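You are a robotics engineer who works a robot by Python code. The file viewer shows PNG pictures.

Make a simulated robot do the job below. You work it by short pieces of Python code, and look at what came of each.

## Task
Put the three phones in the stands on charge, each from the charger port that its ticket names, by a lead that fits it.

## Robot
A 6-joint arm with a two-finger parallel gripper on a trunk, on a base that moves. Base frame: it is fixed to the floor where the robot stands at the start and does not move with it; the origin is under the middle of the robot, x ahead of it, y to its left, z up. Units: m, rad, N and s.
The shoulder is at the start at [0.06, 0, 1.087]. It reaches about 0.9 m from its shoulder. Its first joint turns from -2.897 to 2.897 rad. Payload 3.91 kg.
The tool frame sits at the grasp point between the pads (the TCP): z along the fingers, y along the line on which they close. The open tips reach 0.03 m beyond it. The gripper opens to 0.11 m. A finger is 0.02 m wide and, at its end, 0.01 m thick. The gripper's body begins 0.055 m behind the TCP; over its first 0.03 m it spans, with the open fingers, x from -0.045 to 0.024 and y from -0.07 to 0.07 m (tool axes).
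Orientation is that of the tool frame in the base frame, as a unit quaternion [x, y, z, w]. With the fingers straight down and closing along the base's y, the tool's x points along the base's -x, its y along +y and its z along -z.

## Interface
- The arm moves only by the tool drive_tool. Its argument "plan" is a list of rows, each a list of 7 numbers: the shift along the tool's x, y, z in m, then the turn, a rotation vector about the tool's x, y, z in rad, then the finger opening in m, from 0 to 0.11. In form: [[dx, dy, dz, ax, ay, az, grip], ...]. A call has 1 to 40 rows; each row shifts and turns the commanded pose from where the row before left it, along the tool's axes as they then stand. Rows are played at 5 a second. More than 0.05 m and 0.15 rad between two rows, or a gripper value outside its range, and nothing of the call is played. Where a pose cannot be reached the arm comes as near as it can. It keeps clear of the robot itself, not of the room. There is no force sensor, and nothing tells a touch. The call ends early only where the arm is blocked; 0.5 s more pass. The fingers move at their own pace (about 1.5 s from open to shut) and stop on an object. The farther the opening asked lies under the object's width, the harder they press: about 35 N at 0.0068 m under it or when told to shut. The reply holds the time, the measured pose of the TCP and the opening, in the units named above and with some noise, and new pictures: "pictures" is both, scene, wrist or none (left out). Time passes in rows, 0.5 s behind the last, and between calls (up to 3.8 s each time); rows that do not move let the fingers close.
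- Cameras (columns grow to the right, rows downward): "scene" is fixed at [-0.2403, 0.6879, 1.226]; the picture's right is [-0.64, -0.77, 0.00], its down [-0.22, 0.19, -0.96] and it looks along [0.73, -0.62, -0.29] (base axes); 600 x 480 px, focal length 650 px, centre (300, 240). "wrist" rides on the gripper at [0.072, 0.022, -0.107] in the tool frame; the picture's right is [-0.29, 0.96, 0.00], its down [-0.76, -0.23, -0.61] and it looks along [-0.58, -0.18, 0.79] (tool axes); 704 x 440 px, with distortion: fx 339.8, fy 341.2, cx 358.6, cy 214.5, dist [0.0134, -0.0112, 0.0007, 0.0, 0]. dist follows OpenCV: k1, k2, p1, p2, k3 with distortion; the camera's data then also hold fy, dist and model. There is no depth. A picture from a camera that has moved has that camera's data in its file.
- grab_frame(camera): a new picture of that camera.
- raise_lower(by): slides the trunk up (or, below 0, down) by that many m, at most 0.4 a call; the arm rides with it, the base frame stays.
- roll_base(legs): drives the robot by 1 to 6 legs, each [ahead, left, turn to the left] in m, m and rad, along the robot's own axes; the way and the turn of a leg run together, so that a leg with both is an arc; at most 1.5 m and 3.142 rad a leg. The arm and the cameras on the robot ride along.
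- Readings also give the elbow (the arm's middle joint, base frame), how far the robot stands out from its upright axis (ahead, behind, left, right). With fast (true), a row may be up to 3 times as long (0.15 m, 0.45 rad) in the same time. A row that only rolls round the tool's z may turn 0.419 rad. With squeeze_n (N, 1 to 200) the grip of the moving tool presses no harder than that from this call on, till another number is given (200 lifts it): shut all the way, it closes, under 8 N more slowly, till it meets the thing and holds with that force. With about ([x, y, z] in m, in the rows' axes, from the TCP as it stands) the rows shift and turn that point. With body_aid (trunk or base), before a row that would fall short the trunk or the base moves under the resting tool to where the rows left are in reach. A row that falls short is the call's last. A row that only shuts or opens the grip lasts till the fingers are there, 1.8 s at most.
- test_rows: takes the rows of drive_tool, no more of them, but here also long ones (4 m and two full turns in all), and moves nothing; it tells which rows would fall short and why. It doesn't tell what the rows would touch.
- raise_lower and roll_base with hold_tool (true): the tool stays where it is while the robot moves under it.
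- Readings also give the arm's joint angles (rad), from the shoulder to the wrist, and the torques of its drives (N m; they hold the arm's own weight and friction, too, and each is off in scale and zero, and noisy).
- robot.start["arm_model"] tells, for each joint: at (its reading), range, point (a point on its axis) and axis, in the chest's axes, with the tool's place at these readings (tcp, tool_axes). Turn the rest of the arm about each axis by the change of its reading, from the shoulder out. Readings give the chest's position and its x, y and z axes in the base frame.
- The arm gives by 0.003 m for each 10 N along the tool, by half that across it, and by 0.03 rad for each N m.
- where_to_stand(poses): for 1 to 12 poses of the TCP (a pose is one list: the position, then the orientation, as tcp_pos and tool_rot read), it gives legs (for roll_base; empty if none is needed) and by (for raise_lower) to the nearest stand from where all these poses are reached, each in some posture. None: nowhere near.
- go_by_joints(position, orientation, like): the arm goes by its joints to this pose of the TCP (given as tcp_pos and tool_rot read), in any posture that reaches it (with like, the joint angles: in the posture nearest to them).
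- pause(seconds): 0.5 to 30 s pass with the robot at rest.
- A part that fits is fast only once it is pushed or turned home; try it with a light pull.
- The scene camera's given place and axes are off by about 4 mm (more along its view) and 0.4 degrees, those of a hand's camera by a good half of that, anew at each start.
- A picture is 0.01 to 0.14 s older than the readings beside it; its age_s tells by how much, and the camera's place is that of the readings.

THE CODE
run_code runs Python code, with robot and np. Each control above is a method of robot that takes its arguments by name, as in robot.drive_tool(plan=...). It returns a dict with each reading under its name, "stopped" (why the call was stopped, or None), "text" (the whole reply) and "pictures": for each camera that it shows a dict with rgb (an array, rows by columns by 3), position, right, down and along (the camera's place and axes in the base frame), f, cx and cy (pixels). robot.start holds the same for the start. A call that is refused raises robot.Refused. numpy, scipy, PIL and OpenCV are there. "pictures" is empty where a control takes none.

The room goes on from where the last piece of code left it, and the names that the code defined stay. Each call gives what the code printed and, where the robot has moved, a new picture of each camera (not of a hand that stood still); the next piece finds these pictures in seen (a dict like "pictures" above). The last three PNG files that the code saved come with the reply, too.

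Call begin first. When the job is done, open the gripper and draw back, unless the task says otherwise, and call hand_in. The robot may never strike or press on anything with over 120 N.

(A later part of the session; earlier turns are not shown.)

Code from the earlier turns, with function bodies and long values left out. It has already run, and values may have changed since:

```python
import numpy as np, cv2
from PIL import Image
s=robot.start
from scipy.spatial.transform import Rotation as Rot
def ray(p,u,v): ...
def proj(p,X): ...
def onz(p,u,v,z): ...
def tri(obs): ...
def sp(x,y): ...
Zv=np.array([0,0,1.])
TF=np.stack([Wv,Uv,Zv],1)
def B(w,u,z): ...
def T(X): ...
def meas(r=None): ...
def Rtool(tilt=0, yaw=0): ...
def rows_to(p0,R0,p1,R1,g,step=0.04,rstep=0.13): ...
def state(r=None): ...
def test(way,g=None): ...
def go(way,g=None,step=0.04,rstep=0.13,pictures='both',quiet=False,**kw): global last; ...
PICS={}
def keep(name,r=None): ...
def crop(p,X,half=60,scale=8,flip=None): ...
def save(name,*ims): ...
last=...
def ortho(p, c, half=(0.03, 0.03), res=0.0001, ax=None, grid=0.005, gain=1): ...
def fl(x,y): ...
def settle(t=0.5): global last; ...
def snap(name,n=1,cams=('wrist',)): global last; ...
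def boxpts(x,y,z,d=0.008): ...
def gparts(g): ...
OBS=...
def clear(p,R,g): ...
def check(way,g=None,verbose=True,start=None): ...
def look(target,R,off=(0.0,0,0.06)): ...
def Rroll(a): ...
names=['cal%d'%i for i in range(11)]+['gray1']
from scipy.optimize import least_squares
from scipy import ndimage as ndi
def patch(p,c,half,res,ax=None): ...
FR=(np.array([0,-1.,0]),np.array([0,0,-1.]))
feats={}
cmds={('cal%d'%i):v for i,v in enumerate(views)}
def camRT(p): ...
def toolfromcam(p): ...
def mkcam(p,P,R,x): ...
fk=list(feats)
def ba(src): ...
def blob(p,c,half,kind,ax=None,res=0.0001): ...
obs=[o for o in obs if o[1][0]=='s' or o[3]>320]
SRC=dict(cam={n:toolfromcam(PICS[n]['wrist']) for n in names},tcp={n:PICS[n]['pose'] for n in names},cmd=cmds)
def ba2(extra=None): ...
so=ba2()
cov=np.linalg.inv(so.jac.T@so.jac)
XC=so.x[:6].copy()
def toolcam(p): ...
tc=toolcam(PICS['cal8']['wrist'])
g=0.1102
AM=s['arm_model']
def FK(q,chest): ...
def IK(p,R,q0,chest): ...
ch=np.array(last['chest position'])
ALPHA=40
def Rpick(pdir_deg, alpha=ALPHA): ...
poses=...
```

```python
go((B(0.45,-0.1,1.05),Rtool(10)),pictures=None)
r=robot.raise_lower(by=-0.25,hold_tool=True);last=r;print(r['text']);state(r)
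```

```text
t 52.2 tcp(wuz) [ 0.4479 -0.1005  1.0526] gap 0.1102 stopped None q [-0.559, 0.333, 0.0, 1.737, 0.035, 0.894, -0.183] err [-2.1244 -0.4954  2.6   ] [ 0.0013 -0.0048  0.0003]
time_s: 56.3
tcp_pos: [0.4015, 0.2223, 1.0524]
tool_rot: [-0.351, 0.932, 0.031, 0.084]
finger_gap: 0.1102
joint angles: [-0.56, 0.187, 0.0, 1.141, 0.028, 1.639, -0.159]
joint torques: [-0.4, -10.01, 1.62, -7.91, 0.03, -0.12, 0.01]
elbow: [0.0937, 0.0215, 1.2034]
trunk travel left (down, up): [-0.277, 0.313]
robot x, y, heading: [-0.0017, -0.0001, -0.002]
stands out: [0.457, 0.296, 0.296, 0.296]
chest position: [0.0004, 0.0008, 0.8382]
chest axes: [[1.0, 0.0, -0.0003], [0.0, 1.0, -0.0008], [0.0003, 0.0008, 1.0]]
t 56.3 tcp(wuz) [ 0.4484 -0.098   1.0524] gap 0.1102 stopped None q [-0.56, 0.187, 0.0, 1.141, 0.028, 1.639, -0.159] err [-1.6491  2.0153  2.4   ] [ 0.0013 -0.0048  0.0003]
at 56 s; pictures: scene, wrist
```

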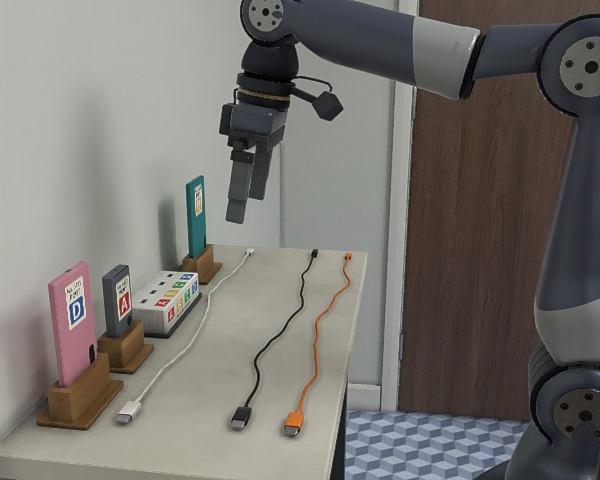

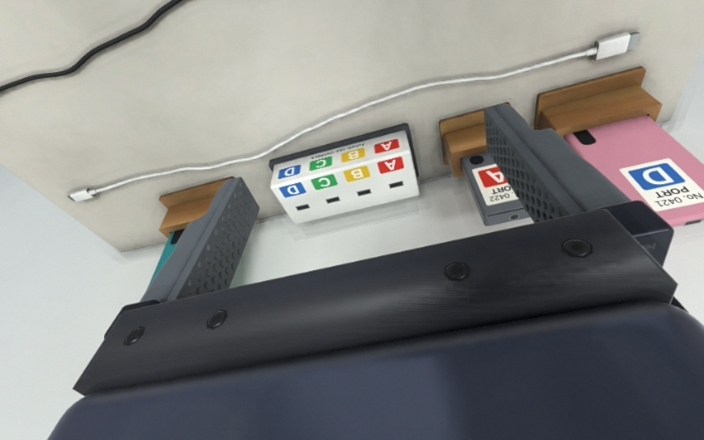

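```python
def fused(d):
    P,R=toolfromcam(d['wrist']);P2,R2=d['pose']
    return (P+P2)/2,Rot.from_matrix([R,R2]).mean().as_matrix()
def wcam(d,pose=None):
    if isinstance(d,str): d=PICS[d]
    return mkcam(d['wrist'],*(pose or fused(d)),XC)
def rrect(wd,th,r,n=5):
    r=min(r,wd/2-1e-6,th/2-1e-6);o=[]
    for k,(sb,sh) in enumerate([(1,1),(-1,1),(-1,-1),(1,-1)]):
        for t in np.linspace(0,np.pi/2,n)+k*np.pi/2: o.append((sb*(wd/2-r)+r*np.cos(t),sh*(th/2-r)+r*np.sin(t)))
    return np.array(o)
def prism(secs): return np.concatenate([np.c_[np.full(len(c),a),c] for a,c in secs])
DIM=dict(A=dict(L=24,W=15.5,H=8,r=2,tl=9,tw=12,th=4.5,tr=0.8,ch=1.0),C=dict(L=22,W=12,H=6.5,r=2,tl=6.5,tw=8.3,th=2.5,tr=1.2,ch=0.7),R=dict(L=24,W=9,H=9,r=1.5,tl=9,tw=5.5,th=5.5,tr=2.75,ch=1.2))
def parts(D):
    d={k:v/1000 for k,v in D.items()}
    bs=rrect(d['W'],d['H'],d['r']);ts=rrect(d['tw'],d['th'],d['tr']);ts2=rrect(d['tw']-2*d['ch'],max(d['th']-2*d['ch'],0.0005),max(d['tr']-d['ch'],0.0002))
    return [prism([(-d['L'],bs),(0,bs)]),prism([(0,ts),(d['tl']-d['ch']*1.5,ts),(d['tl'],ts2)]),prism([(-d['L']-0.012,rrect(.005,.005,.0025)),(-d['L'],rrect(.007,.007,.0035))])]
def fingerhulls(p,pose,g):
    P,R=pose;o=[]
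    for sy in(1,-1):
        pts=np.array([[x,sy*y,z] for x in(-.0105,.0105) for y in(g/2-0.0008,g/2+.012) for z in(-.05,.0278)])
        o.append(cv2.convexHull(proj(p,pts@R.T+P).astype(np.float32)))
    return o
def samples(p,Pp,Rp,D,occ=(),sp_=1.5,use=(0,1)):
    pr=parts(D);uv=[proj(p,x@Rp.T+Pp) for x in pr]
    hi=[cv2.convexHull(u.astype(np.float32),returnPoints=False)[:,0] for u in uv]
    hulls=[u[i].astype(np.float32) for u,i in zip(uv,hi)]
    ca=(Rp.T@(p['position']-Pp))[0];out=[]
    for k in use:
        c=hulls[k].mean(0)
        for i,j in zip(hi[k],np.roll(hi[k],-1)):
            e=uv[k][j]-uv[k][i];Ln=np.linalg.norm(e)
            if Ln<1.2: continue
            nrm=np.array([e[1],-e[0]])/Ln
            if nrm@(uv[k][i]-c)<0:nrm=-nrm
            m=max(1,int(Ln/sp_))
            for t in (np.arange(m)+.5)/m:
                if Ln>6 and min(t,1-t)*Ln<1.2: continue
                x=uv[k][i]+t*e;pt=(float(x[0]),float(x[1]))
                oth=[hulls[o] for o in range(3) if o!=k and not(k==0 and o==1 and ca<0)]+list(occ)
                if any(cv2.pointPolygonTest(h,pt,True)>-1.5 for h in oth): continue
                out.append((k,i,j,t,nrm,x))
    return out,hulls
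def edge(img,x,n,rng):
    ts=np.arange(-rng-1,rng+1.01,0.25);tg=np.array([-n[1],n[0]])
    pts=x[None,None]+ts[:,None,None]*n+np.array([-.6,0,.6])[None,:,None]*tg
    v=cv2.remap(img,pts[...,0].astype(np.float32),pts[...,1].astype(np.float32),cv2.INTER_CUBIC).mean(1)
    g=np.linalg.norm(v[4:]-v[:-4],axis=1);tt=ts[2:-2]
    k=np.argmax(g*np.exp(-0.5*(tt/(rng*1.0))**2))
    while 0<k<len(g)-1 and max(g[k-1],g[k+1])>g[k]: k+=1 if g[k+1]>g[k-1] else -1
    if k<2 or k>len(g)-3 or g[k]<5: return None
    c=np.polyfit(tt[k-2:k+3],g[k-2:k+3],2)
    if c[0]>=0: return None
    return np.clip(-c[1]/2/c[0],tt[k]-.3,tt[k]+.3),g[k]
def fitplug(cams,posef,x0,sig,rngs=(5,3,2,1.5,1.5),occs=None,use=(0,1),prior=None):
    # posef(x,i)->(P,R,D) for view i
    x=np.array(x0,float);x0=np.array(x0 if prior is None else prior,float);sig=np.array(sig,float)
    for rng in rngs:
        M=[]
        for i,p in enumerate(cams):
            img=p['rgb'].astype(np.float32);sm,_=samples(p,*posef(x,i),occ=occs[i] if occs else (),use=use);m=[]
            for k,a,b,t,n,xx in sm:
                e=edge(img,xx,n,rng)
                if e: m.append((k*1000+a,k*1000+b,t,*n,*(xx+e[0]*n),min(1,e[1]/20)))
            M.append(np.array(m).reshape(-1,8))
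        def res(y):
            x=x0+y*sig;r=[]
            for i,p in enumerate(cams):
                Pp,Rp,D=posef(x,i);pr=parts(D);A=np.zeros((2000,3));A[:len(pr[0])]=pr[0];A[1000:1000+len(pr[1])]=pr[1]
                m=M[i]
                if len(m)<2: continue
                X=A[m[:,0].astype(int)]*(1-m[:,2:3])+A[m[:,1].astype(int)]*m[:,2:3]
                r.append(((proj(p,X@Rp.T+Pp)-m[:,5:7])*m[:,3:5]).sum(1)*m[:,7]/0.3)
            r=np.concatenate(r);sc=max(1,rng/1.5)
            return np.concatenate([np.sign(r)*np.sqrt(np.log1p((r/sc)**2))*sc,y])
        so=least_squares(res,(x-x0)/sig,diff_step=None);x=x0+so.x*sig
    sd=np.sqrt(np.diag(np.linalg.inv(so.jac.T@so.jac)))*sig
    return x,sd,np.sqrt(np.mean(so.fun[:-len(x)]**2))*0.3,sum(len(m) for m in M)
def overlay(p,Pp,Rp,D,half=50,scale=8,extra=(),c=None):
    c=np.round(proj(p,Pp-Rp[:,0]*0.006) if c is None else c).astype(int)
    hx,hy=(half,half) if np.isscalar(half) else half
    a=crop(p,c,half,scale);_,h=samples(p,Pp,Rp,D)
    for hh,col in [(h[0],(0,255,0)),(h[1],(255,0,255))]+[(e,(0,255,255)) for e in extra]:
        q=((np.array(hh).reshape(-1,2)-c+[hx+.5,hy+.5])*scale-.5)
        cv2.polylines(a,[np.round(q*16).astype(np.int32)],True,col,1,cv2.LINE_AA,4)
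    return a
def flat(w,u,z,hd,roll=0,pitch=0):
    return B(w,u,z),TF@Rot.from_euler('ZYX',[hd,pitch,roll],degrees=True).as_matrix()
cams=[wcam(n) for n in('nearBO','nearBO2')]
for nm,x0 in (('black',[0.4155,0.1135,0.854,90]),('orange',[0.361,0.117,0.854,90])):
    ks=['L','W','H','tl','tw']
    def pf(x,i):
        D=dict(DIM['A']);D.update(zip(ks,x[4:9]));P,R=flat(*x[:4]);return P+(i-.5)*x[9:12],R,D
    x,sd,rms,n=fitplug(cams,pf,x0+[DIM['A'][k] for k in ks]+[0,0,0],[.005,.005,.003,5,1,1,1,1,1,.0007,.0007,.0007]);print(nm,x,sd,rms,n)
    save(nm+'.png',*[overlay(c,*pf(x,i)) for i,c in enumerate(cams)])
```

```text
black [ 0.4147  0.1134  0.8563 89.3404 23.6712 15.3511  7.7622  8.9402 12.4761  0.0005 -0.     -0.0002] [0.0011 0.0001 0.0021 0.1114 0.3034 0.3738 0.607  0.124  0.1862 0.0003 0.0002 0.0004] 0.10063442169154356 187
orange [ 0.3603  0.1161  0.8565 88.2567 23.8824 15.8805  5.9238  8.8203 11.6434  0.0005 -0.     -0.0004] [0.0004 0.     0.0021 0.0785 0.3168 0.2523 0.6529 0.1136 0.1579 0.0003 0.0001 0.0005] 0.1654698112608428 244
at 56 s; pictures: black.png, orange.png
```

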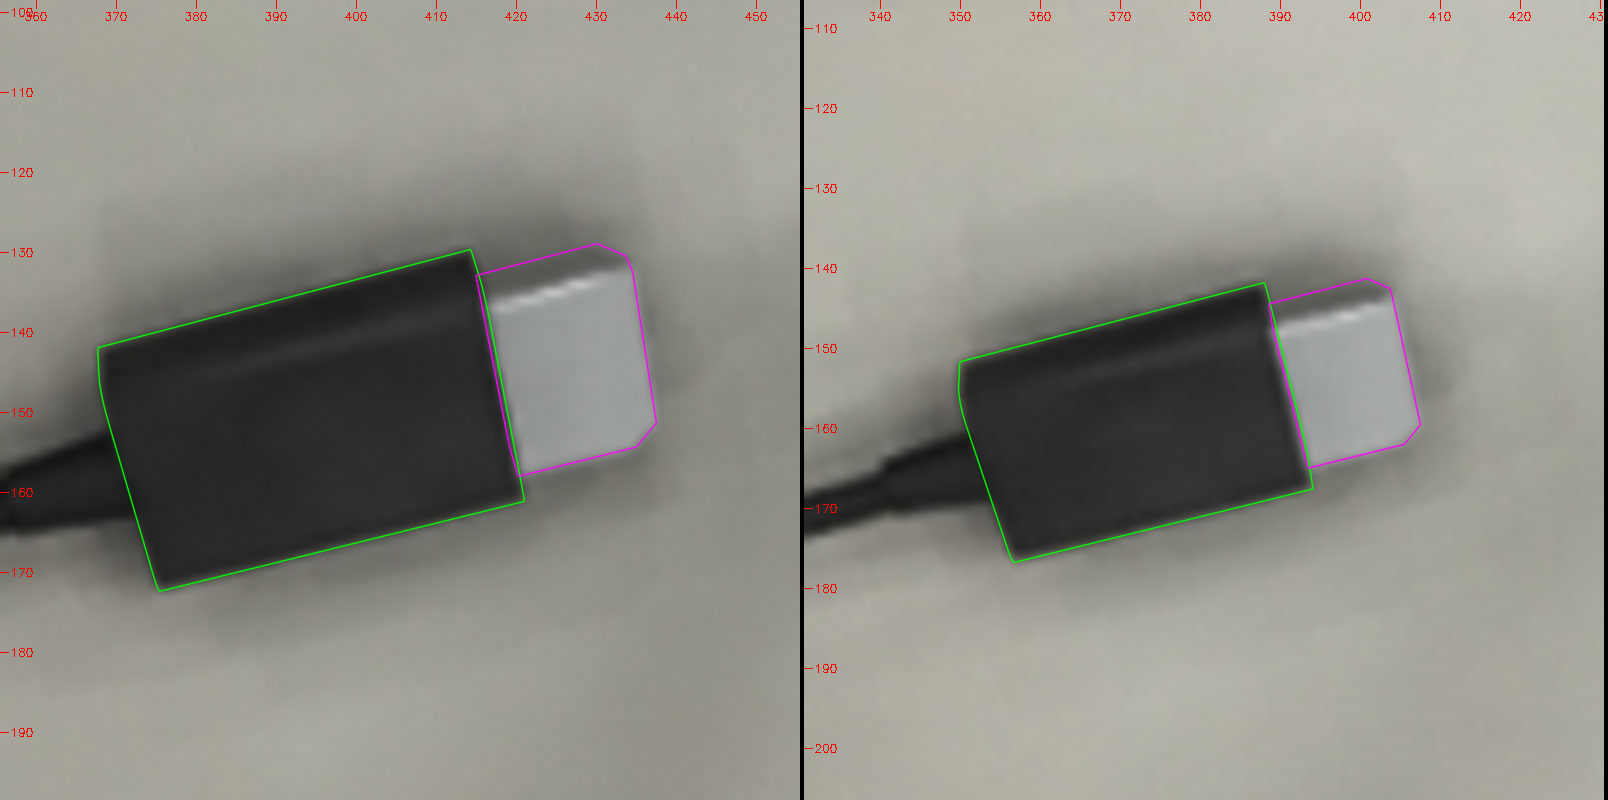

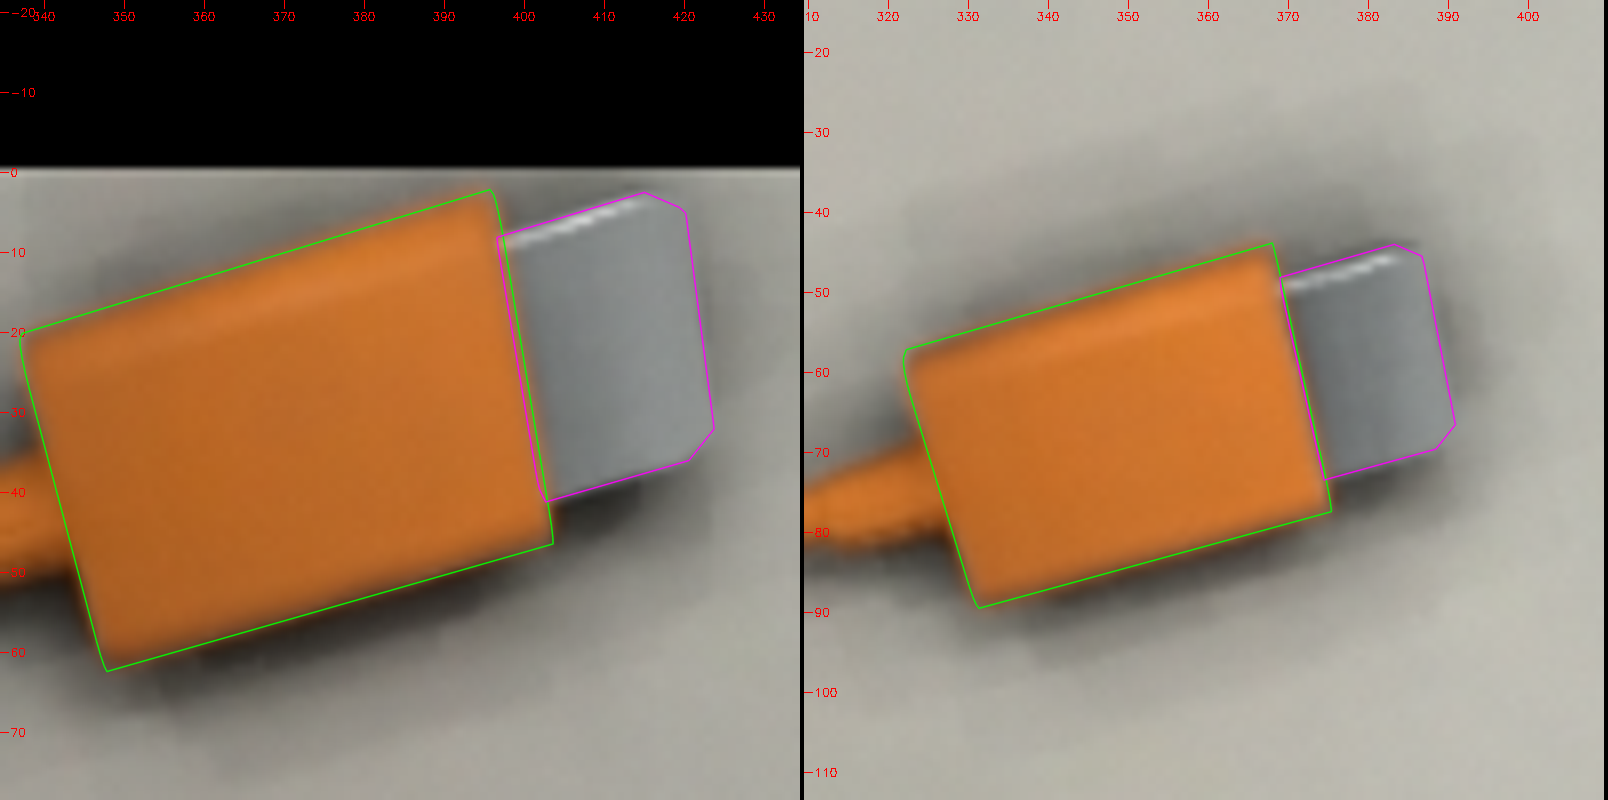

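```python
SOCK0=dict(teal=(0.590,-0.316,1.014),gray=(0.59,-0.008,0.962),pink=(0.592,0.10,1.004))
plan=[]
for n in('teal','gray','pink'):
    t=SOCK0[n]
    vs=[look(t,Rtool(40),(0.0,0,0.07)),look(t,Rtool(30,-25),(-0.01,0,0.085)),look(t,Rtool(30,25),(-0.01,0,0.085)),look(t,Rtool(0),(-0.04,0,0.075))]
    for i,v in enumerate(vs): plan.append((n+'v%d'%i,v))
    plan.append((None,(B(0.50,t[1],1.08),Rtool(20))))
plan=[(None,(B(0.48,-0.3,1.08),Rtool(25)))]+plan
check([v for _,v in plan]);print(test([v for _,v in plan]))
```

```text
[ 0.48 -0.3   1.08] {'fing': (94, 'teal'), 'body': (136, 'wall'), 'cam': (236, 'teal'), 'wrist': (162, 'wall')}
[ 0.545  -0.316   1.0676] {'fing': (39, 'teal'), 'body': (90, 'wall'), 'cam': (171, 'teal'), 'wrist': (147, 'wall')}
[ 0.5436 -0.2944  1.0826] {'fing': (41, 'teal'), 'body': (50, 'wall'), 'cam': (160, 'wall'), 'wrist': (96, 'wall')}
[ 0.5436 -0.3376  1.0826] {'fing': (41, 'wall'), 'body': (50, 'wall'), 'cam': (169, 'wall'), 'wrist': (96, 'wall')}
[ 0.55  -0.316  1.089] {'fing': (46, 'wall'), 'body': (29, 'wall'), 'cam': (144, 'wall'), 'wrist': (34, 'wall')}
[ 0.5   -0.316  1.08 ] {'fing': (59, 'teal'), 'body': (56, 'wall'), 'cam': (171, 'wall'), 'wrist': (68, 'wall')}
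[ 0.545  -0.008   1.0156] {'fing': (17, 'pink'), 'body': (90, 'wall'), 'cam': (158, 'pink'), 'wrist': (139, 'wall')}
[0.5436 0.0136 1.0306] {'fing': (1, 'pink'), 'body': (50, 'wall'), 'cam': (138, 'pink'), 'wrist': (96, 'wall')}
[ 0.5436 -0.0296  1.0306] {'fing': (4, 'pink'), 'body': (50, 'wall'), 'cam': (145, 'pink'), 'wrist': (96, 'wall')}
[ 0.55  -0.008  1.037] {'fing': (28, 'pink'), 'body': (29, 'wall'), 'cam': (144, 'wall'), 'wrist': (34, 'wall')}
[ 0.5   -0.008  1.08 ] {'fing': (40, 'pink'), 'body': (49, 'wall'), 'cam': (165, 'wall'), 'wrist': (60, 'wall')}
[0.547  0.1    1.0576] {'fing': (39, 'pink'), 'body': (88, 'wall'), 'cam': (171, 'pink'), 'wrist': (139, 'wall')}
[0.5456 0.1216 1.0726] {'fing': (39, 'wall'), 'body': (48, 'wall'), 'cam': (158, 'wall'), 'wrist': (94, 'wall')}
[0.5456 0.0784 1.0726] {'fing': (39, 'wall'), 'body': (48, 'wall'), 'cam': (167, 'wall'), 'wrist': (94, 'wall')}
[0.552 0.1   1.079] {'fing': (44, 'wall'), 'body': (27, 'wall'), 'cam': (142, 'wall'), 'wrist': (32, 'wall')}
[0.5  0.1  1.08] {'fing': (62, 'pink'), 'body': (55, 'wall'), 'cam': (170, 'wall'), 'wrist': (67, 'wall')}
would fall short: row 9, 10, 11, 30 (row 9: joint 5 at its end (1 is at the shoulder); short by 0.003 m and 0.07 rad; another posture of the arm reaches the last pose; with body_aid the robot looks for a place from which the rows are in reach)
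at 56 s; pictures: scene, wrist
```

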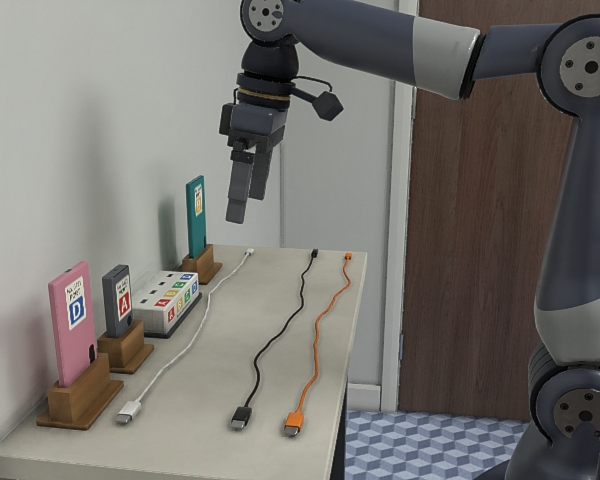

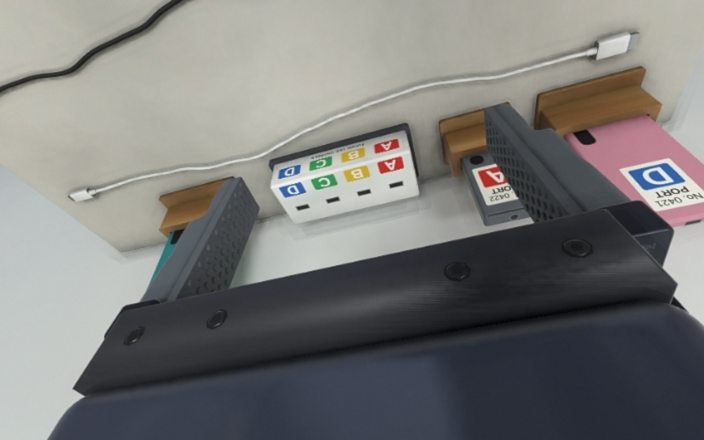

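```python
plan=[]
for n in('teal','gray','pink'):
    t=SOCK0[n];k=0.02 if n=='gray' else 0
    vs=[look(t,Rtool(40),(0.0,0,0.07)),look(t,Rtool(32,-25),(-0.01,0,0.085+k)),look(t,Rtool(32,25),(-0.01,0,0.085+k)),look(t,Rtool(20),(-0.03,0,0.075))]
    for i,v in enumerate(vs): plan.append((n+'v%d'%i,v))
    plan.append((None,(B(0.51,t[1],1.07),Rtool(30))))
plan=[(None,(B(0.48,-0.3,1.08),Rtool(25)))]+plan
wst=check([v for _,v in plan],g=0.09,verbose=False);tt=test([v for _,v in plan]);print(wst,tt)
if wst>0.015 and tt.startswith('every'):
    for n,v in plan:
        go(v,g=0.09,pictures=None,quiet=True)
        if n: snap(n,2)
    state()
    ims=[PICS[n]['wrist']['rgb'][:260,150:600] for n,_ in plan if n]
    Image.fromarray(np.concatenate([np.concatenate(ims[i*4:i*4+4],1) for i in range(3)],0)).save('a.png')
```

```text
0.016385576035581217 every row is in reach
t 84.6 tcp(wuz) [0.5072 0.0988 1.0719] gap 0.09 stopped None q [-1.086, 0.222, 0.0, 1.115, -0.18, 1.311, 0.363] err [-2.8101 -1.1615  1.9   ] [-0.0082 -0.0022 -0.003 ]
at 85 s; pictures: scene, wrist, a.png
```

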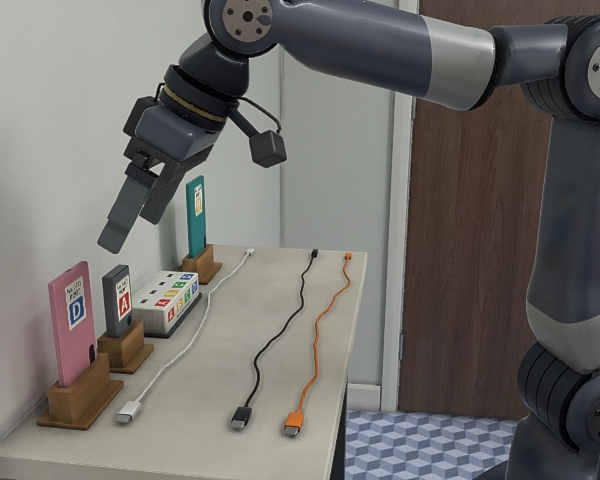

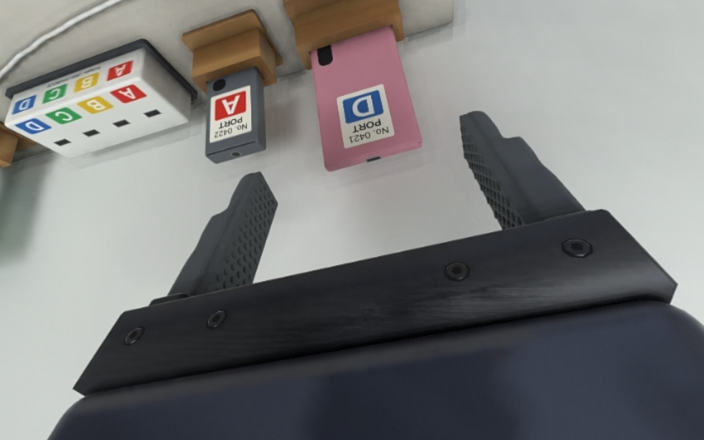

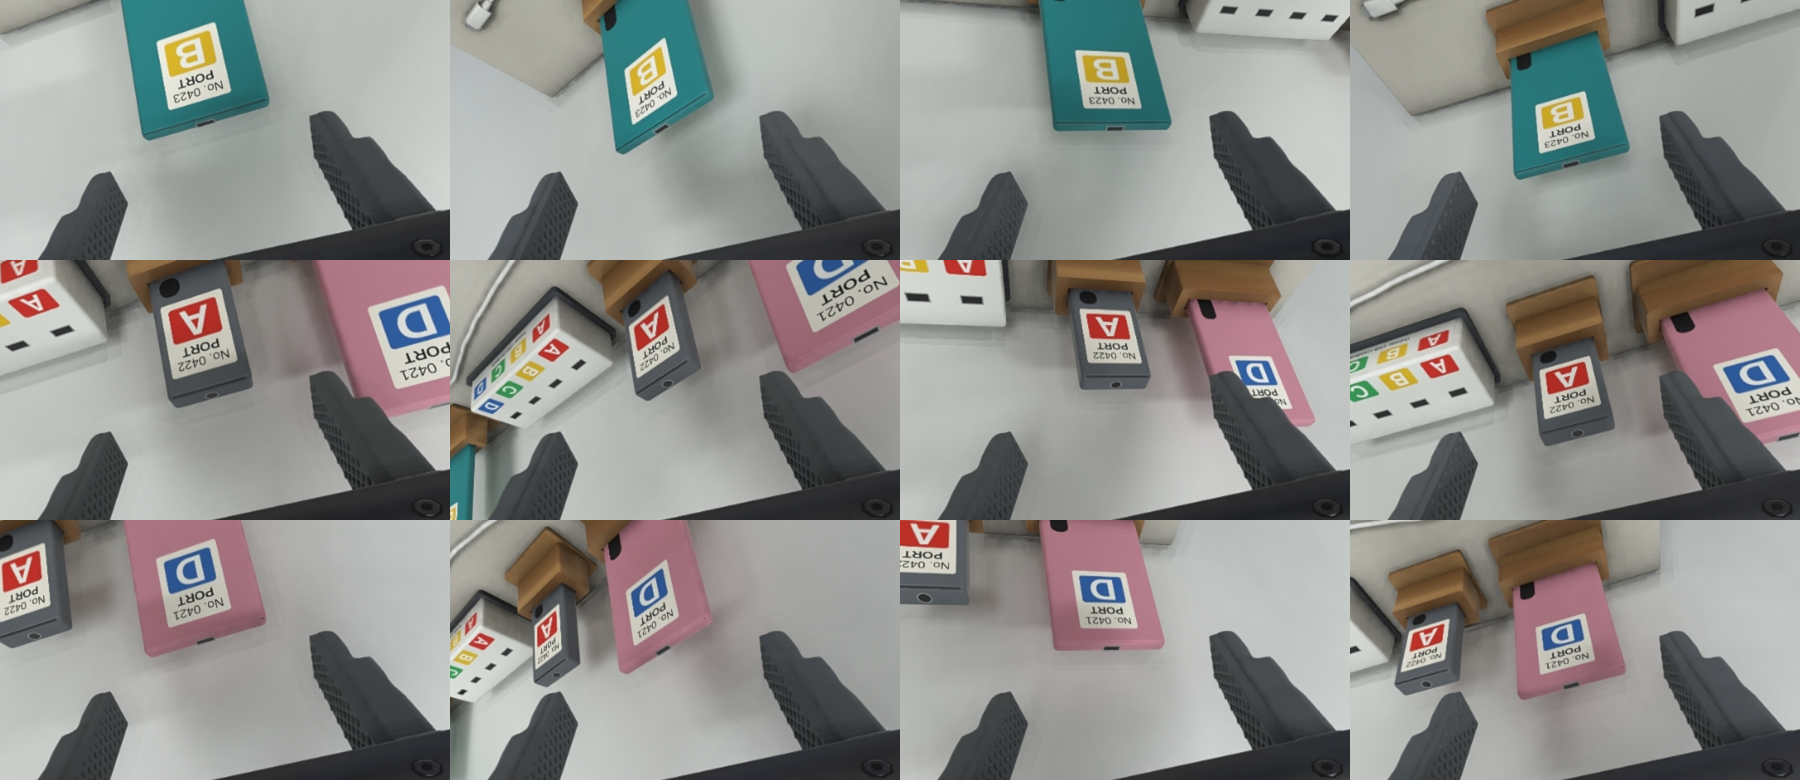

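```python
mos=dict(teal=[(205,123),(661,129),(1115,128),(1570,164)],gray=[(211,394),(668,384),(1116,384),(1578,433)],pink=[(206,641),(662,651),(1111,648),(1571,685)])
S1={}
for j,(n,l) in enumerate(mos.items()):
    X,e=tri([(wcam(n+'v%d'%i),x+150-450*i,y-260*j) for i,(x,y) in enumerate(l)]);S1[n]=T(X);print(n,T(X),e)
rows=[]
for n in S1:
    vs=[n+'v%d'%i for i in range(4)]+[n+'1']
    d=0.007 if n=='gray' else 0.004
    rows.append(np.concatenate([np.concatenate([ortho(wcam(v),S1[n],(0.03,0.01),0.00016,grid=0.005),ortho(wcam(v),S1[n]+[-d,0,-0.035],(0.03,0.035),0.00016,FR,grid=0.01)],0) for v in vs],1))
Image.fromarray(np.concatenate(rows,0)).save('a.png')
```

```text
teal [ 0.5882 -0.3166  1.013 ] [array([-1. ,  0.5]), array([-0.5, -1. ]), array([-0.2,  1.4]), array([ 1.1, -0.7])]
gray [ 0.5897 -0.0059  0.9679] [array([0.9, 1. ]), array([-0.1, -1. ]), array([-0.3,  0.6]), array([-0.8, -0.5])]
pink [0.5889 0.0992 1.005 ] [array([-0.1,  0.8]), array([-0.4, -1.9]), array([0.1, 1.2]), array([-0.4,  0.2])]
at 85 s; pictures: a.png
```

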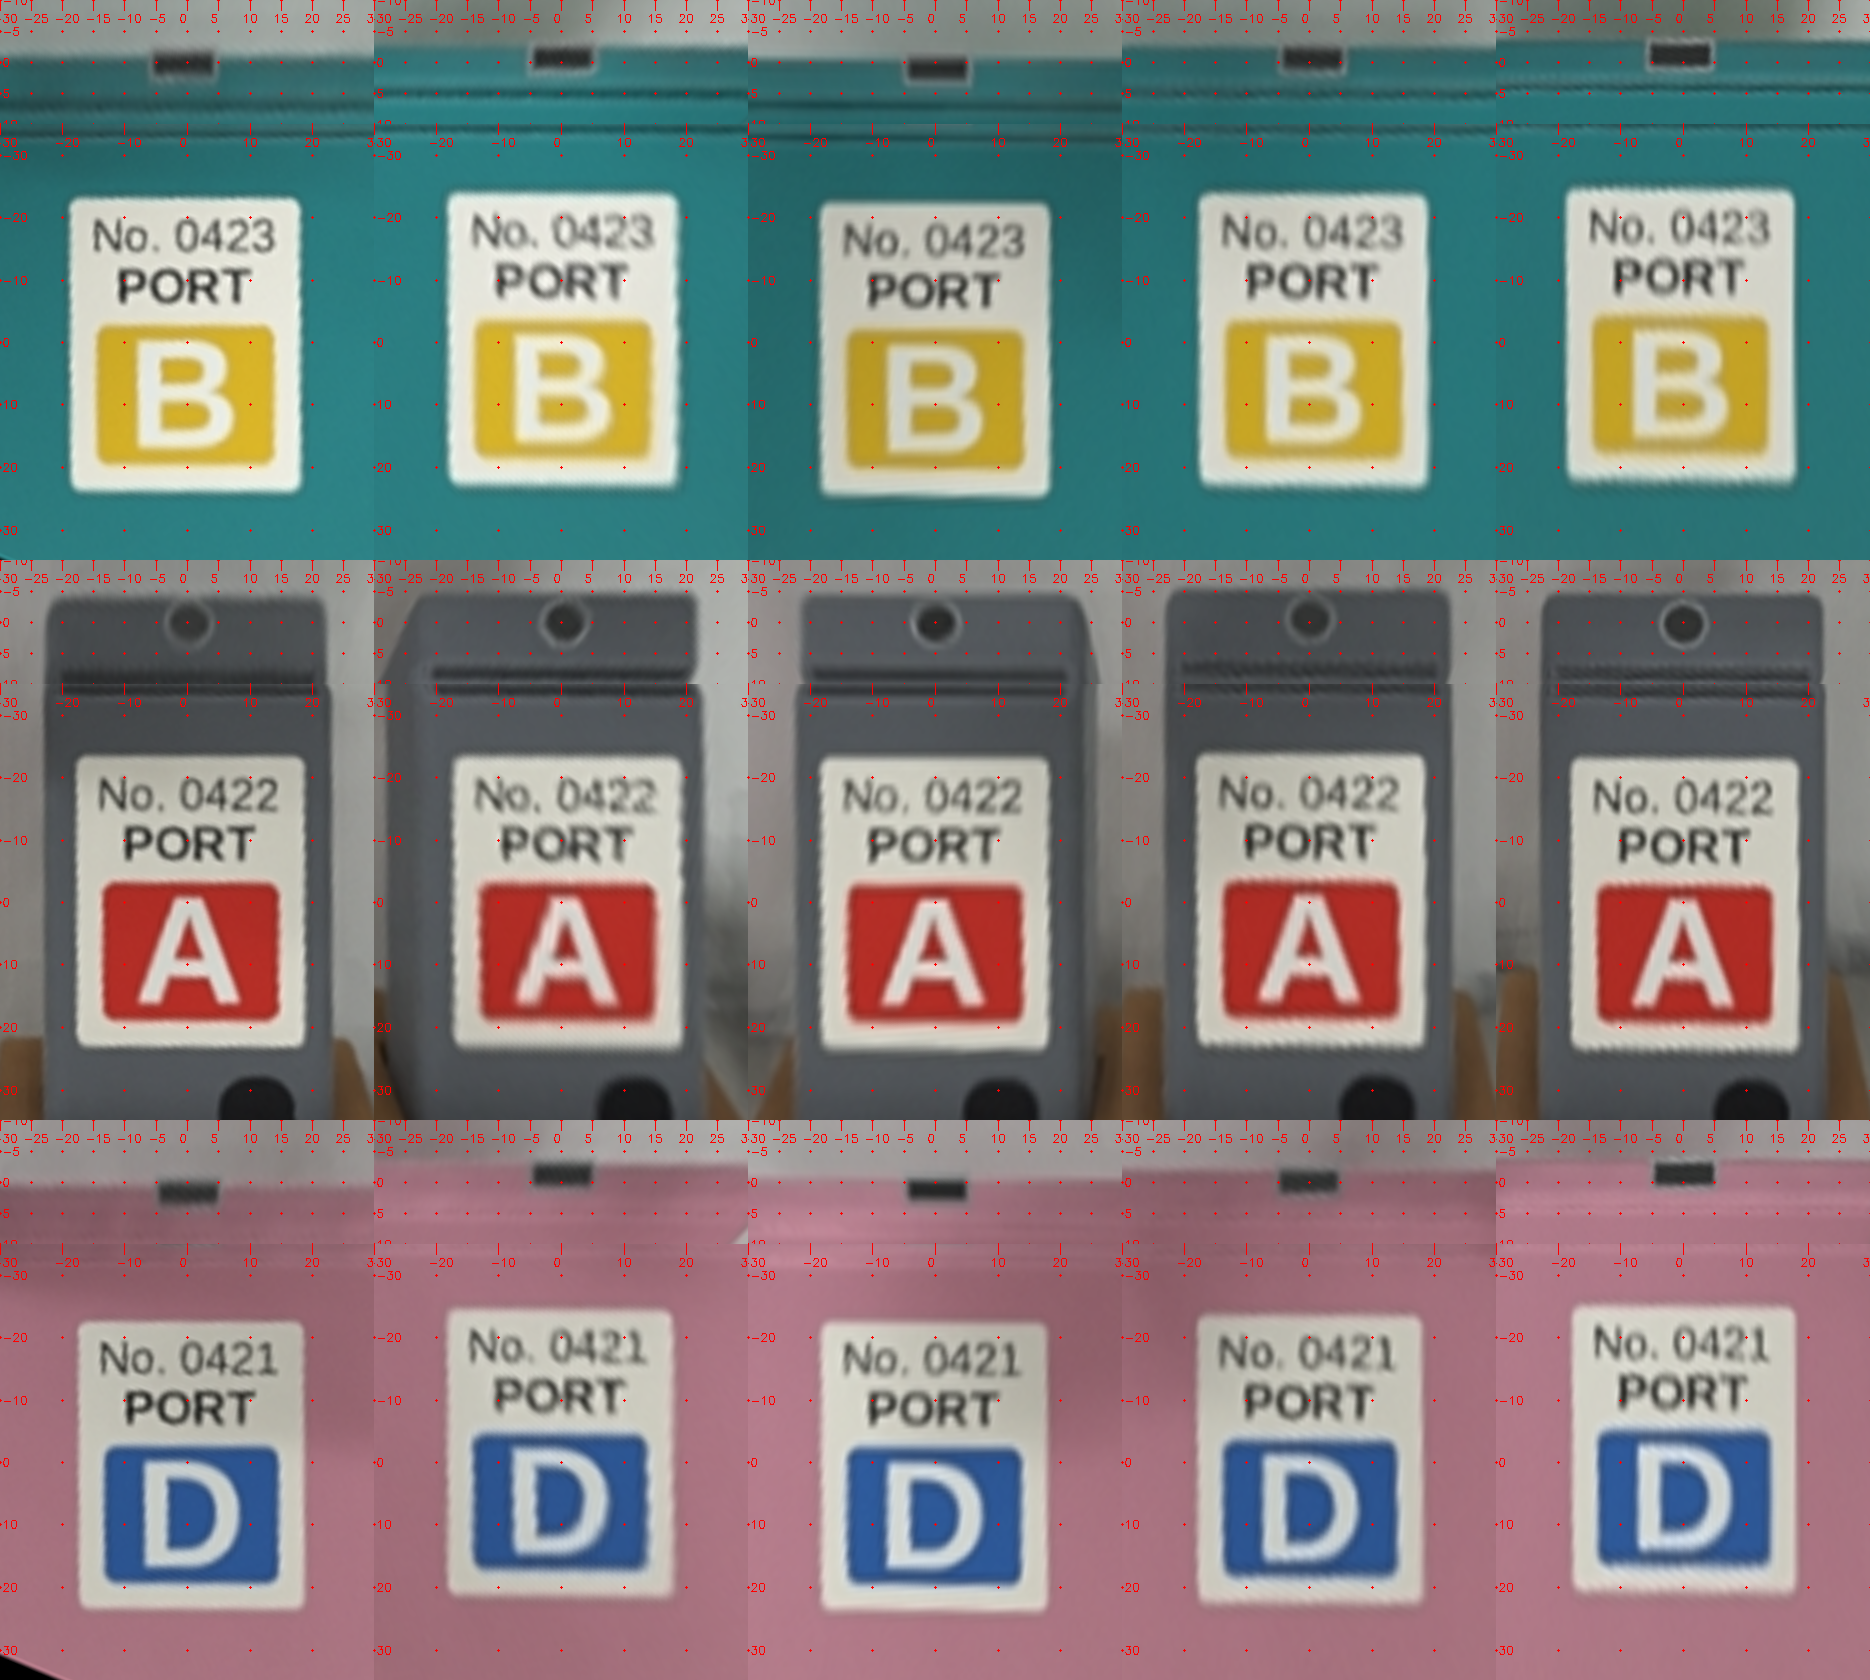

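```python
RES=0.00015
LM={}
def addlm(name,cam,c,half,ax):
    LM[name]=dict(c=np.array(c,float),half=half,ax=ax,tpl=patch(cam,c,half,RES,ax),kind='tpl')
def measure(cam,name,search=0.004,thr=0.9):
    l=LM[name];ax=l['ax'];ex,ey=(np.array([0,-1.,0]),np.array([-1.,0,0])) if ax is None else ax
    Xb=B(*l['c'])
    if (Xb-cam['position'])@cam['along']<0.03: return None
    uv=proj(cam,Xb)
    if not(8<uv[0]<cam['rgb'].shape[1]-8 and 8<uv[1]<cam['rgb'].shape[0]-8): return None
    a=patch(cam,l['c'],(l['half'][0]+search,l['half'][1]+search),RES,ax);t=l['tpl']
    m=cv2.matchTemplate(a.astype(np.float32),t.astype(np.float32),cv2.TM_CCOEFF_NORMED)
    y,x=np.unravel_index(np.argmax(m),m.shape)
    if m[y,x]<thr or x in(0,m.shape[1]-1) or y in(0,m.shape[0]-1): return None
    dx=0.5*(m[y,x-1]-m[y,x+1])/(m[y,x-1]-2*m[y,x]+m[y,x+1]);dy=0.5*(m[y-1,x]-m[y+1,x])/(m[y-1,x]-2*m[y,x]+m[y+1,x])
    X=l['c']+(x+dx+t.shape[1]//2-a.shape[1]//2)*RES*ex+(y+dy+t.shape[0]//2-a.shape[0]//2)*RES*ey
    return proj(cam,B(*X)),m[y,x]
def darkc(cam,c,half):
    a=patch(cam,c,half,0.0001).astype(float).mean(2);a=ndi.gaussian_filter(a,1)
    lo=a.min();m=a<lo+0.45*(np.percentile(a,60)-lo);L,n=ndi.label(m);k=L[np.unravel_index(np.argmin(a),a.shape)];y,x=ndi.center_of_mass(L==k)
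    ys,xs=np.where(L==k)
    return np.array(c)+np.array([-(y-a.shape[0]//2),-(x-a.shape[1]//2),0])*0.0001,(np.ptp(xs)/10,np.ptp(ys)/10)
for n in S1:
    cam=wcam(n+'v0');d=0.007 if n=='gray' else 0.004
    for i,du in enumerate((-0.011,0.011)):
        for j,dz in enumerate((-0.016,0.0,0.016)): addlm('%s_t%d%d'%(n,i,j),cam,S1[n]+[-d,du,-0.035+dz],(0.0095,0.0095),FR)
    cam=wcam(n+'1');c,sz=darkc(cam,S1[n],(0.008,0.0045));print(n,c,sz)
    addlm(n+'_s',cam,c,(0.0056,0.0024) if n!='gray' else (0.004,0.004),None)
so=ba2();i0=6+3*len(fk)+6*names.index('cal0')
cam=wcam('cal0',(SRC['avg']['cal0'][0]+so.x[i0:i0+3],SRC['avg']['cal0'][1]@Rot.from_rotvec(so.x[i0+3:i0+6]).as_matrix()))
for i,f in enumerate(fk):
    c=T(so.x[6+3*i:9+3*i]);addlm('ch_'+f,cam,c,{'s':(0.009,0.005),'t':(0.0135,0.009),'f':(0.0135,0.009)}[f[0]],feats[f][3])
vnames=names+[n+'v%d'%i for n in S1 for i in range(4)]+['teal1','pink1']
VP={v:fused(PICS[v]) for v in vnames};VP0=dict(VP)
from scipy.sparse import lil_matrix
for it in range(2):
    O2=[]
    for v in vnames:
        cam=wcam(v,VP[v])
        for l in LM:
            m=measure(cam,l,0.004 if it==0 else 0.002,0.8 if l.endswith('_s') else 0.93)
            if m: O2.append((v,l,m[0]))
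    ln=list(LM);nl=len(ln);nv=len(vnames)
    x0=np.concatenate([XC]+[B(*LM[l]['c']) for l in ln]+[np.zeros(6*nv)])
    byv={v:(np.array([ln.index(o[1]) for o in O2 if o[0]==v]),np.array([o[2] for o in O2 if o[0]==v])) for v in vnames}
    def res(x):
        X=x[6:6+3*nl].reshape(-1,3);D=x[6+3*nl:].reshape(-1,6);r=[]
        for i,v in enumerate(vnames):
            cam=mkcam(PICS[v]['wrist'],VP0[v][0]+D[i,:3],VP0[v][1]@Rot.from_rotvec(D[i,3:]).as_matrix(),x)
            r.append(((proj(cam,X[byv[v][0]])-byv[v][1])/0.1).ravel())
        r=np.concatenate(r);r=np.sign(r)*np.sqrt(4*np.log1p(r*r/4))
        return np.concatenate([r,x[:3]/0.0025,x[3:6]/0.005,(D[:,:3]/0.0005).ravel(),(D[:,3:]/0.001).ravel()])
    so2=least_squares(res,x0,x_scale=0.001,max_nfev=30)
    x=so2.x;XC=x[:6].copy();D=x[6+3*nl:].reshape(-1,6)
    for i,l in enumerate(ln): LM[l]['c']=T(x[6+3*i:9+3*i])
    for i,v in enumerate(vnames): VP[v]=(VP0[v][0]+D[i,:3],VP0[v][1]@Rot.from_rotvec(D[i,3:]).as_matrix())
    print(len(O2),'rms',np.sqrt(np.mean(so2.fun[:2*len(O2)]**2))*0.1,XC[:3]*1000,np.degrees(XC[3:]),'pose sd',D.std(0)*1000)
for l in ln: print(l,LM[l]['c'],sum(o[1]==l for o in O2))
```

```text
teal [ 0.5893 -0.3161  1.013 ] (np.float64(9.2), np.float64(3.0))
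gray [ 0.5894 -0.006   0.9679] (np.float64(5.7), np.float64(5.2))
pink [0.5903 0.099  1.005 ] (np.float64(9.3), np.float64(3.3))
454 rms 0.029776384136533742 [ 1.4233 -0.9868 -1.582 ] [-0.0388  0.0367 -0.1307] pose sd [0.384  0.4517 0.3931 0.7334 0.3776 0.6772]
456 rms 0.028576013704762693 [ 1.4022 -0.9847 -1.5936] [-0.0348  0.0365 -0.1328] pose sd [0.3844 0.4523 0.3947 0.7426 0.3697 0.6849]
teal_t00 [ 0.583  -0.3282  0.9634] 12
teal_t01 [ 0.583  -0.3283  0.9791] 11
teal_t02 [ 0.583  -0.3284  0.9949] 10
teal_t10 [ 0.5832 -0.3065  0.9633] 11
teal_t11 [ 0.5831 -0.3066  0.9791] 9
teal_t12 [ 0.5831 -0.3066  0.9949] 8
teal_s [ 0.5876 -0.317   1.0132] 6
gray_t00 [ 0.5823 -0.0173  0.9168] 18
gray_t01 [ 0.5823 -0.0174  0.9327] 20
gray_t02 [ 0.5823 -0.0174  0.9486] 15
gray_t10 [0.5825 0.0045 0.9166] 16
gray_t11 [0.5825 0.0045 0.9325] 15
gray_t12 [0.5825 0.0045 0.9485] 13
gray_s [ 0.5899 -0.0069  0.9672] 14
pink_t00 [0.5861 0.0877 0.9532] 11
pink_t01 [0.586  0.0877 0.9693] 11
pink_t02 [0.5861 0.0877 0.9854] 9
pink_t10 [0.5862 0.1099 0.9531] 11
pink_t11 [0.5862 0.1098 0.9693] 10
pink_t12 [0.5862 0.1098 0.9853] 8
pink_s [0.5906 0.0982 1.0032] 9
ch_sA [ 0.5953 -0.096   0.8911] 21
ch_tA [ 0.5691 -0.0959  0.8908] 18
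ch_fA [ 0.5579 -0.0958  0.8749] 10
ch_sB [ 0.5949 -0.1301  0.8912] 21
ch_tB [ 0.5689 -0.1299  0.8908] 18
ch_fB [ 0.5576 -0.1298  0.8749] 14
ch_sC [ 0.5947 -0.1641  0.8911] 21
ch_tC [ 0.5686 -0.1638  0.8908] 18
ch_fC [ 0.5574 -0.1638  0.8749] 15
ch_sD [ 0.5945 -0.1981  0.8911] 22
ch_tD [ 0.5683 -0.1979  0.8908] 17
ch_fD [ 0.5571 -0.1978  0.8749] 14
at 85 s; pictures: none, as the robot has not moved
```

```python
OBS.update(pink=((0.585,0.596),(0.061,0.136),(0.85,1.004)),teal=((0.582,0.593),(-0.355,-0.279),(0.85,1.014)),gray=((0.582,0.598),(-0.030,0.016),(0.85,0.968)),
 pinkS=((0.574,0.607),(0.052,0.146),(0.85,0.89)),tealS=((0.571,0.605),(-0.364,-0.27),(0.85,0.89)),grayS=((0.57,0.61),(-0.04,0.026),(0.85,0.89)),
 pinkB=((0.560,0.622),(0.052,0.146),(0.85,0.856)),tealB=((0.557,0.62),(-0.364,-0.27),(0.85,0.856)),grayB=((0.559,0.622),(-0.04,0.026),(0.85,0.856)),charger=((0.556,0.62),(-0.22,-0.074),(0.85,0.891)))
ZT=0.851;ZTIP=0.0275
def grasp_pose(P,hd,a0,alpha=ALPHA,h0=0.001,rev=False):
    # P: (w,u) of the body's front face centre; lowest finger corner at a0 along the plug axis, h0 above the table
    h=np.radians(hd);d=B(np.cos(h),np.sin(h),0)
    R=Rpick(hd+180 if rev else hd,alpha)
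    c=B(P[0],P[1],ZT+h0)+a0*d
    return c-R@np.array([-0.01,0,ZTIP]),R
cams=[wcam('nearW')]
x,sd,rms,n=fitplug(cams,lambda x,i:(*flat(*x),DIM['A']),[0.535,0.1205,0.855,90],[.005,.005,.001,5]);print(x,rms)
WA=x
ch=np.array(last['chest position'])
for al in(35,40,45,50):
    p,R=grasp_pose(WA[:2],WA[3],-0.008,al,rev=True)
    print(al,T(p),{k:(round(v[0]*1000),v[1]) for k,v in clear(p,R,0.026).items()},IK(p,R,[-1.3,.9,0,.85,-.7,1.9,-1],ch))
save('a.png',ortho(cams[0],(0.55,0.11,0.851),(0.06,0.04),0.00015))
```

```text
[ 0.5347  0.1199  0.854  88.3352] 0.2374307413644358
35 [0.5349 0.1287 0.876 ] {'fing': (1, 'table'), 'body': (17, 'wall'), 'cam': (52, 'pink'), 'wrist': (37, 'wall')} (array([-1.3171,  0.9239,  0.    ,  0.8222, -0.7971,  1.9523, -1.0358]), np.float64(3.9047179665179426e-12))
40 [0.5349 0.1265 0.8773] {'fing': (0, 'table'), 'body': (16, 'pink'), 'cam': (50, 'pink'), 'wrist': (37, 'wall')} (array([-1.2991,  0.8874,  0.    ,  0.8409, -0.7293,  1.9083, -1.0343]), np.float64(3.420668040750971e-15))
45 [0.5348 0.1243 0.8785] {'fing': (0, 'table'), 'body': (9, 'pink'), 'cam': (50, 'pink'), 'wrist': (38, 'wall')} (array([-1.2789,  0.8514,  0.    ,  0.8616, -0.6616,  1.8627, -1.0364]), np.float64(1.5611183076104081e-12))
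50 [0.5347 0.1219 0.8795] {'fing': (0, 'table'), 'body': (1, 'pink'), 'cam': (50, 'pink'), 'wrist': (38, 'wall')} (array([-1.2563,  0.816 ,  0.    ,  0.8841, -0.5937,  1.8158, -1.0423]), np.float64(1.4992018246873407e-10))
at 85 s; pictures: a.png
```

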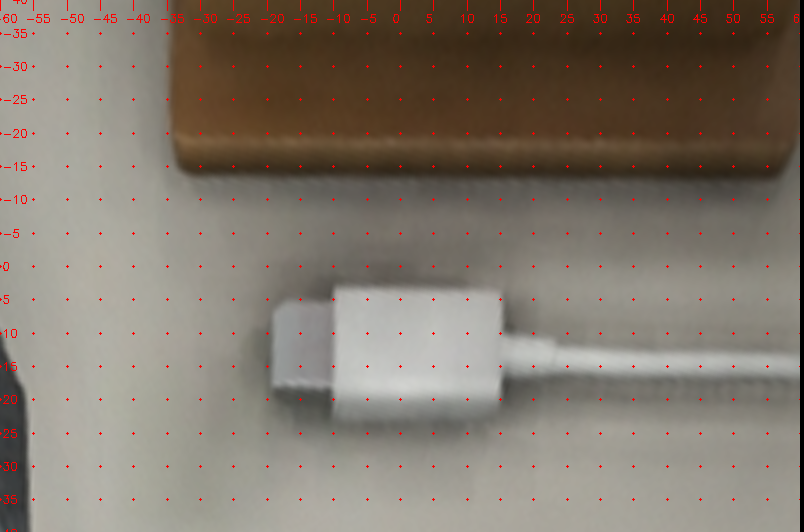

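```python
def up(pose,dz,dw=0,du=0): return (pose[0]+B(dw,du,dz),pose[1])
gb=grasp_pose((0.4147,0.1134),89.3,-0.016)
w1=[(B(0.44,0.06,0.99),Rtool(20)),(B(0.42,0.08,0.95),Rpick(135+45,80)@np.eye(3))]
w1=[(B(0.44,0.06,0.99),Rtool(20)),(B(0.42,0.08,0.96),Rtool(0,-45)),up(gb,0.05),up(gb,0.025,-0.025)]
print(Rpick(90).T@TF, Rtool(0,-90).T@TF)
check(w1,g=0.09);print(test(w1))
```

```text
[[-0.      0.6428  0.766 ]
 [ 1.      0.      0.    ]
 [ 0.      0.766  -0.6428]] [[-0.  1.  0.]
 [ 1.  0.  0.]
 [ 0.  0. -1.]]
[0.44 0.06 0.99] {'fing': (70, 'pink'), 'body': (121, 'wall'), 'cam': (193, 'table'), 'wrist': (162, 'wall')}
[0.42 0.08 0.96] {'fing': (80, 'table'), 'body': (82, 'pink'), 'cam': (182, 'pink'), 'wrist': (140, 'pink')}
[0.4143 0.0828 0.9273] {'fing': (50, 'table'), 'body': (69, 'pink'), 'cam': (127, 'pink'), 'wrist': (111, 'gray')}
[0.3893 0.0828 0.9023] {'fing': (25, 'table'), 'body': (53, 'table'), 'cam': (137, 'pink'), 'wrist': (110, 'table')}
every row is in reach
at 85 s; pictures: scene, wrist
```

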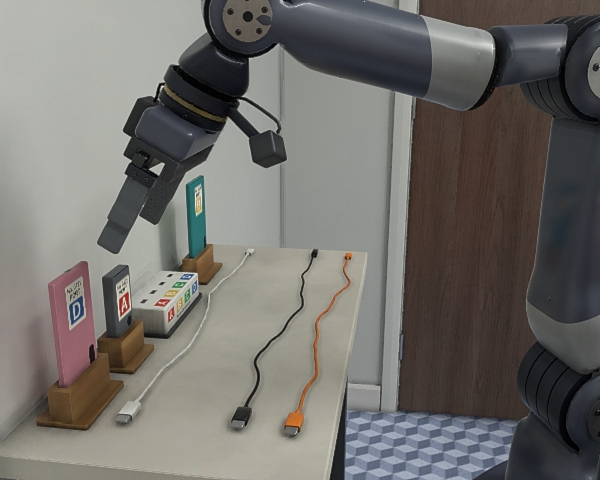

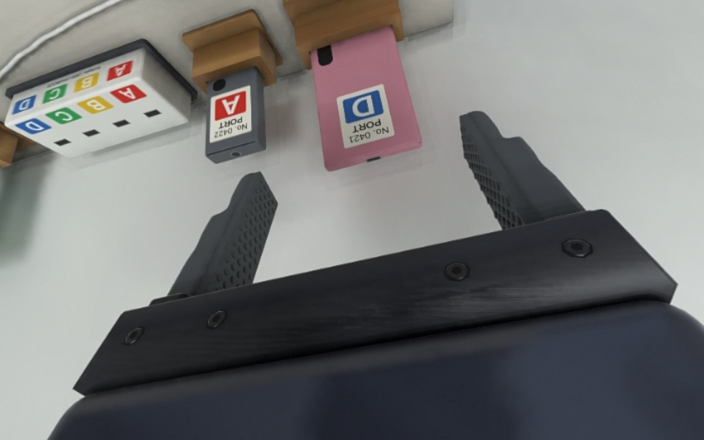

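```python
go(w1[:3],g=0.11,pictures=None);snap('pa1',2)
go(w1[3],pictures=None);snap('pa2',2)
w2=[up(gb,0.06),(B(0.42,0.09,0.96),Rtool(0,-45)),look((0.415,0.11,0.855),Rtool(15),(-0.025,0,0.06))]
print(check(w2),test(w2))
go(w2,pictures=None);snap('pa3',2)
save('a.png',PICS['pa1']['wrist']['rgb'],PICS['pa2']['wrist']['rgb'])
```

```text
t 88.7 tcp(wuz) [0.413  0.0827 0.9286] gap 0.1099 stopped None q [-0.623, 0.246, 0.0, 1.656, 0.883, 1.428, 1.262] err [-1.3249 -0.0783  1.2629] [0.0038 0.0011 0.0007]
t 89.7 tcp(wuz) [0.3895 0.0827 0.9036] gap 0.1099 stopped None q [-0.618, 0.218, 0.0, 1.777, 0.894, 1.374, 1.185] err [ 0.1477 -0.0408  1.2629] [ 0.0033  0.0014 -0.0025]
[0.4143 0.0828 0.9373] {'fing': (43, 'table'), 'body': (71, 'table'), 'cam': (130, 'pink'), 'wrist': (123, 'gray')}
[0.42 0.09 0.96] {'fing': (59, 'table'), 'body': (69, 'pink'), 'cam': (132, 'pink'), 'wrist': (115, 'gray')}
[0.3753 0.11   0.9065] {'fing': (25, 'table'), 'body': (89, 'pink'), 'cam': (134, 'table'), 'wrist': (144, 'pink')}
0.024919108210083807 every row is in reach
t 94.3 tcp(wuz) [0.3729 0.1101 0.9088] gap 0.1099 stopped None q [-1.218, 0.054, 0.0, 1.717, -0.133, 1.141, 0.536] err [-2.4269  0.0653  2.3149] [-0.002  -0.0003 -0.0002]
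at 95 s; pictures: scene, wrist, a.png
```

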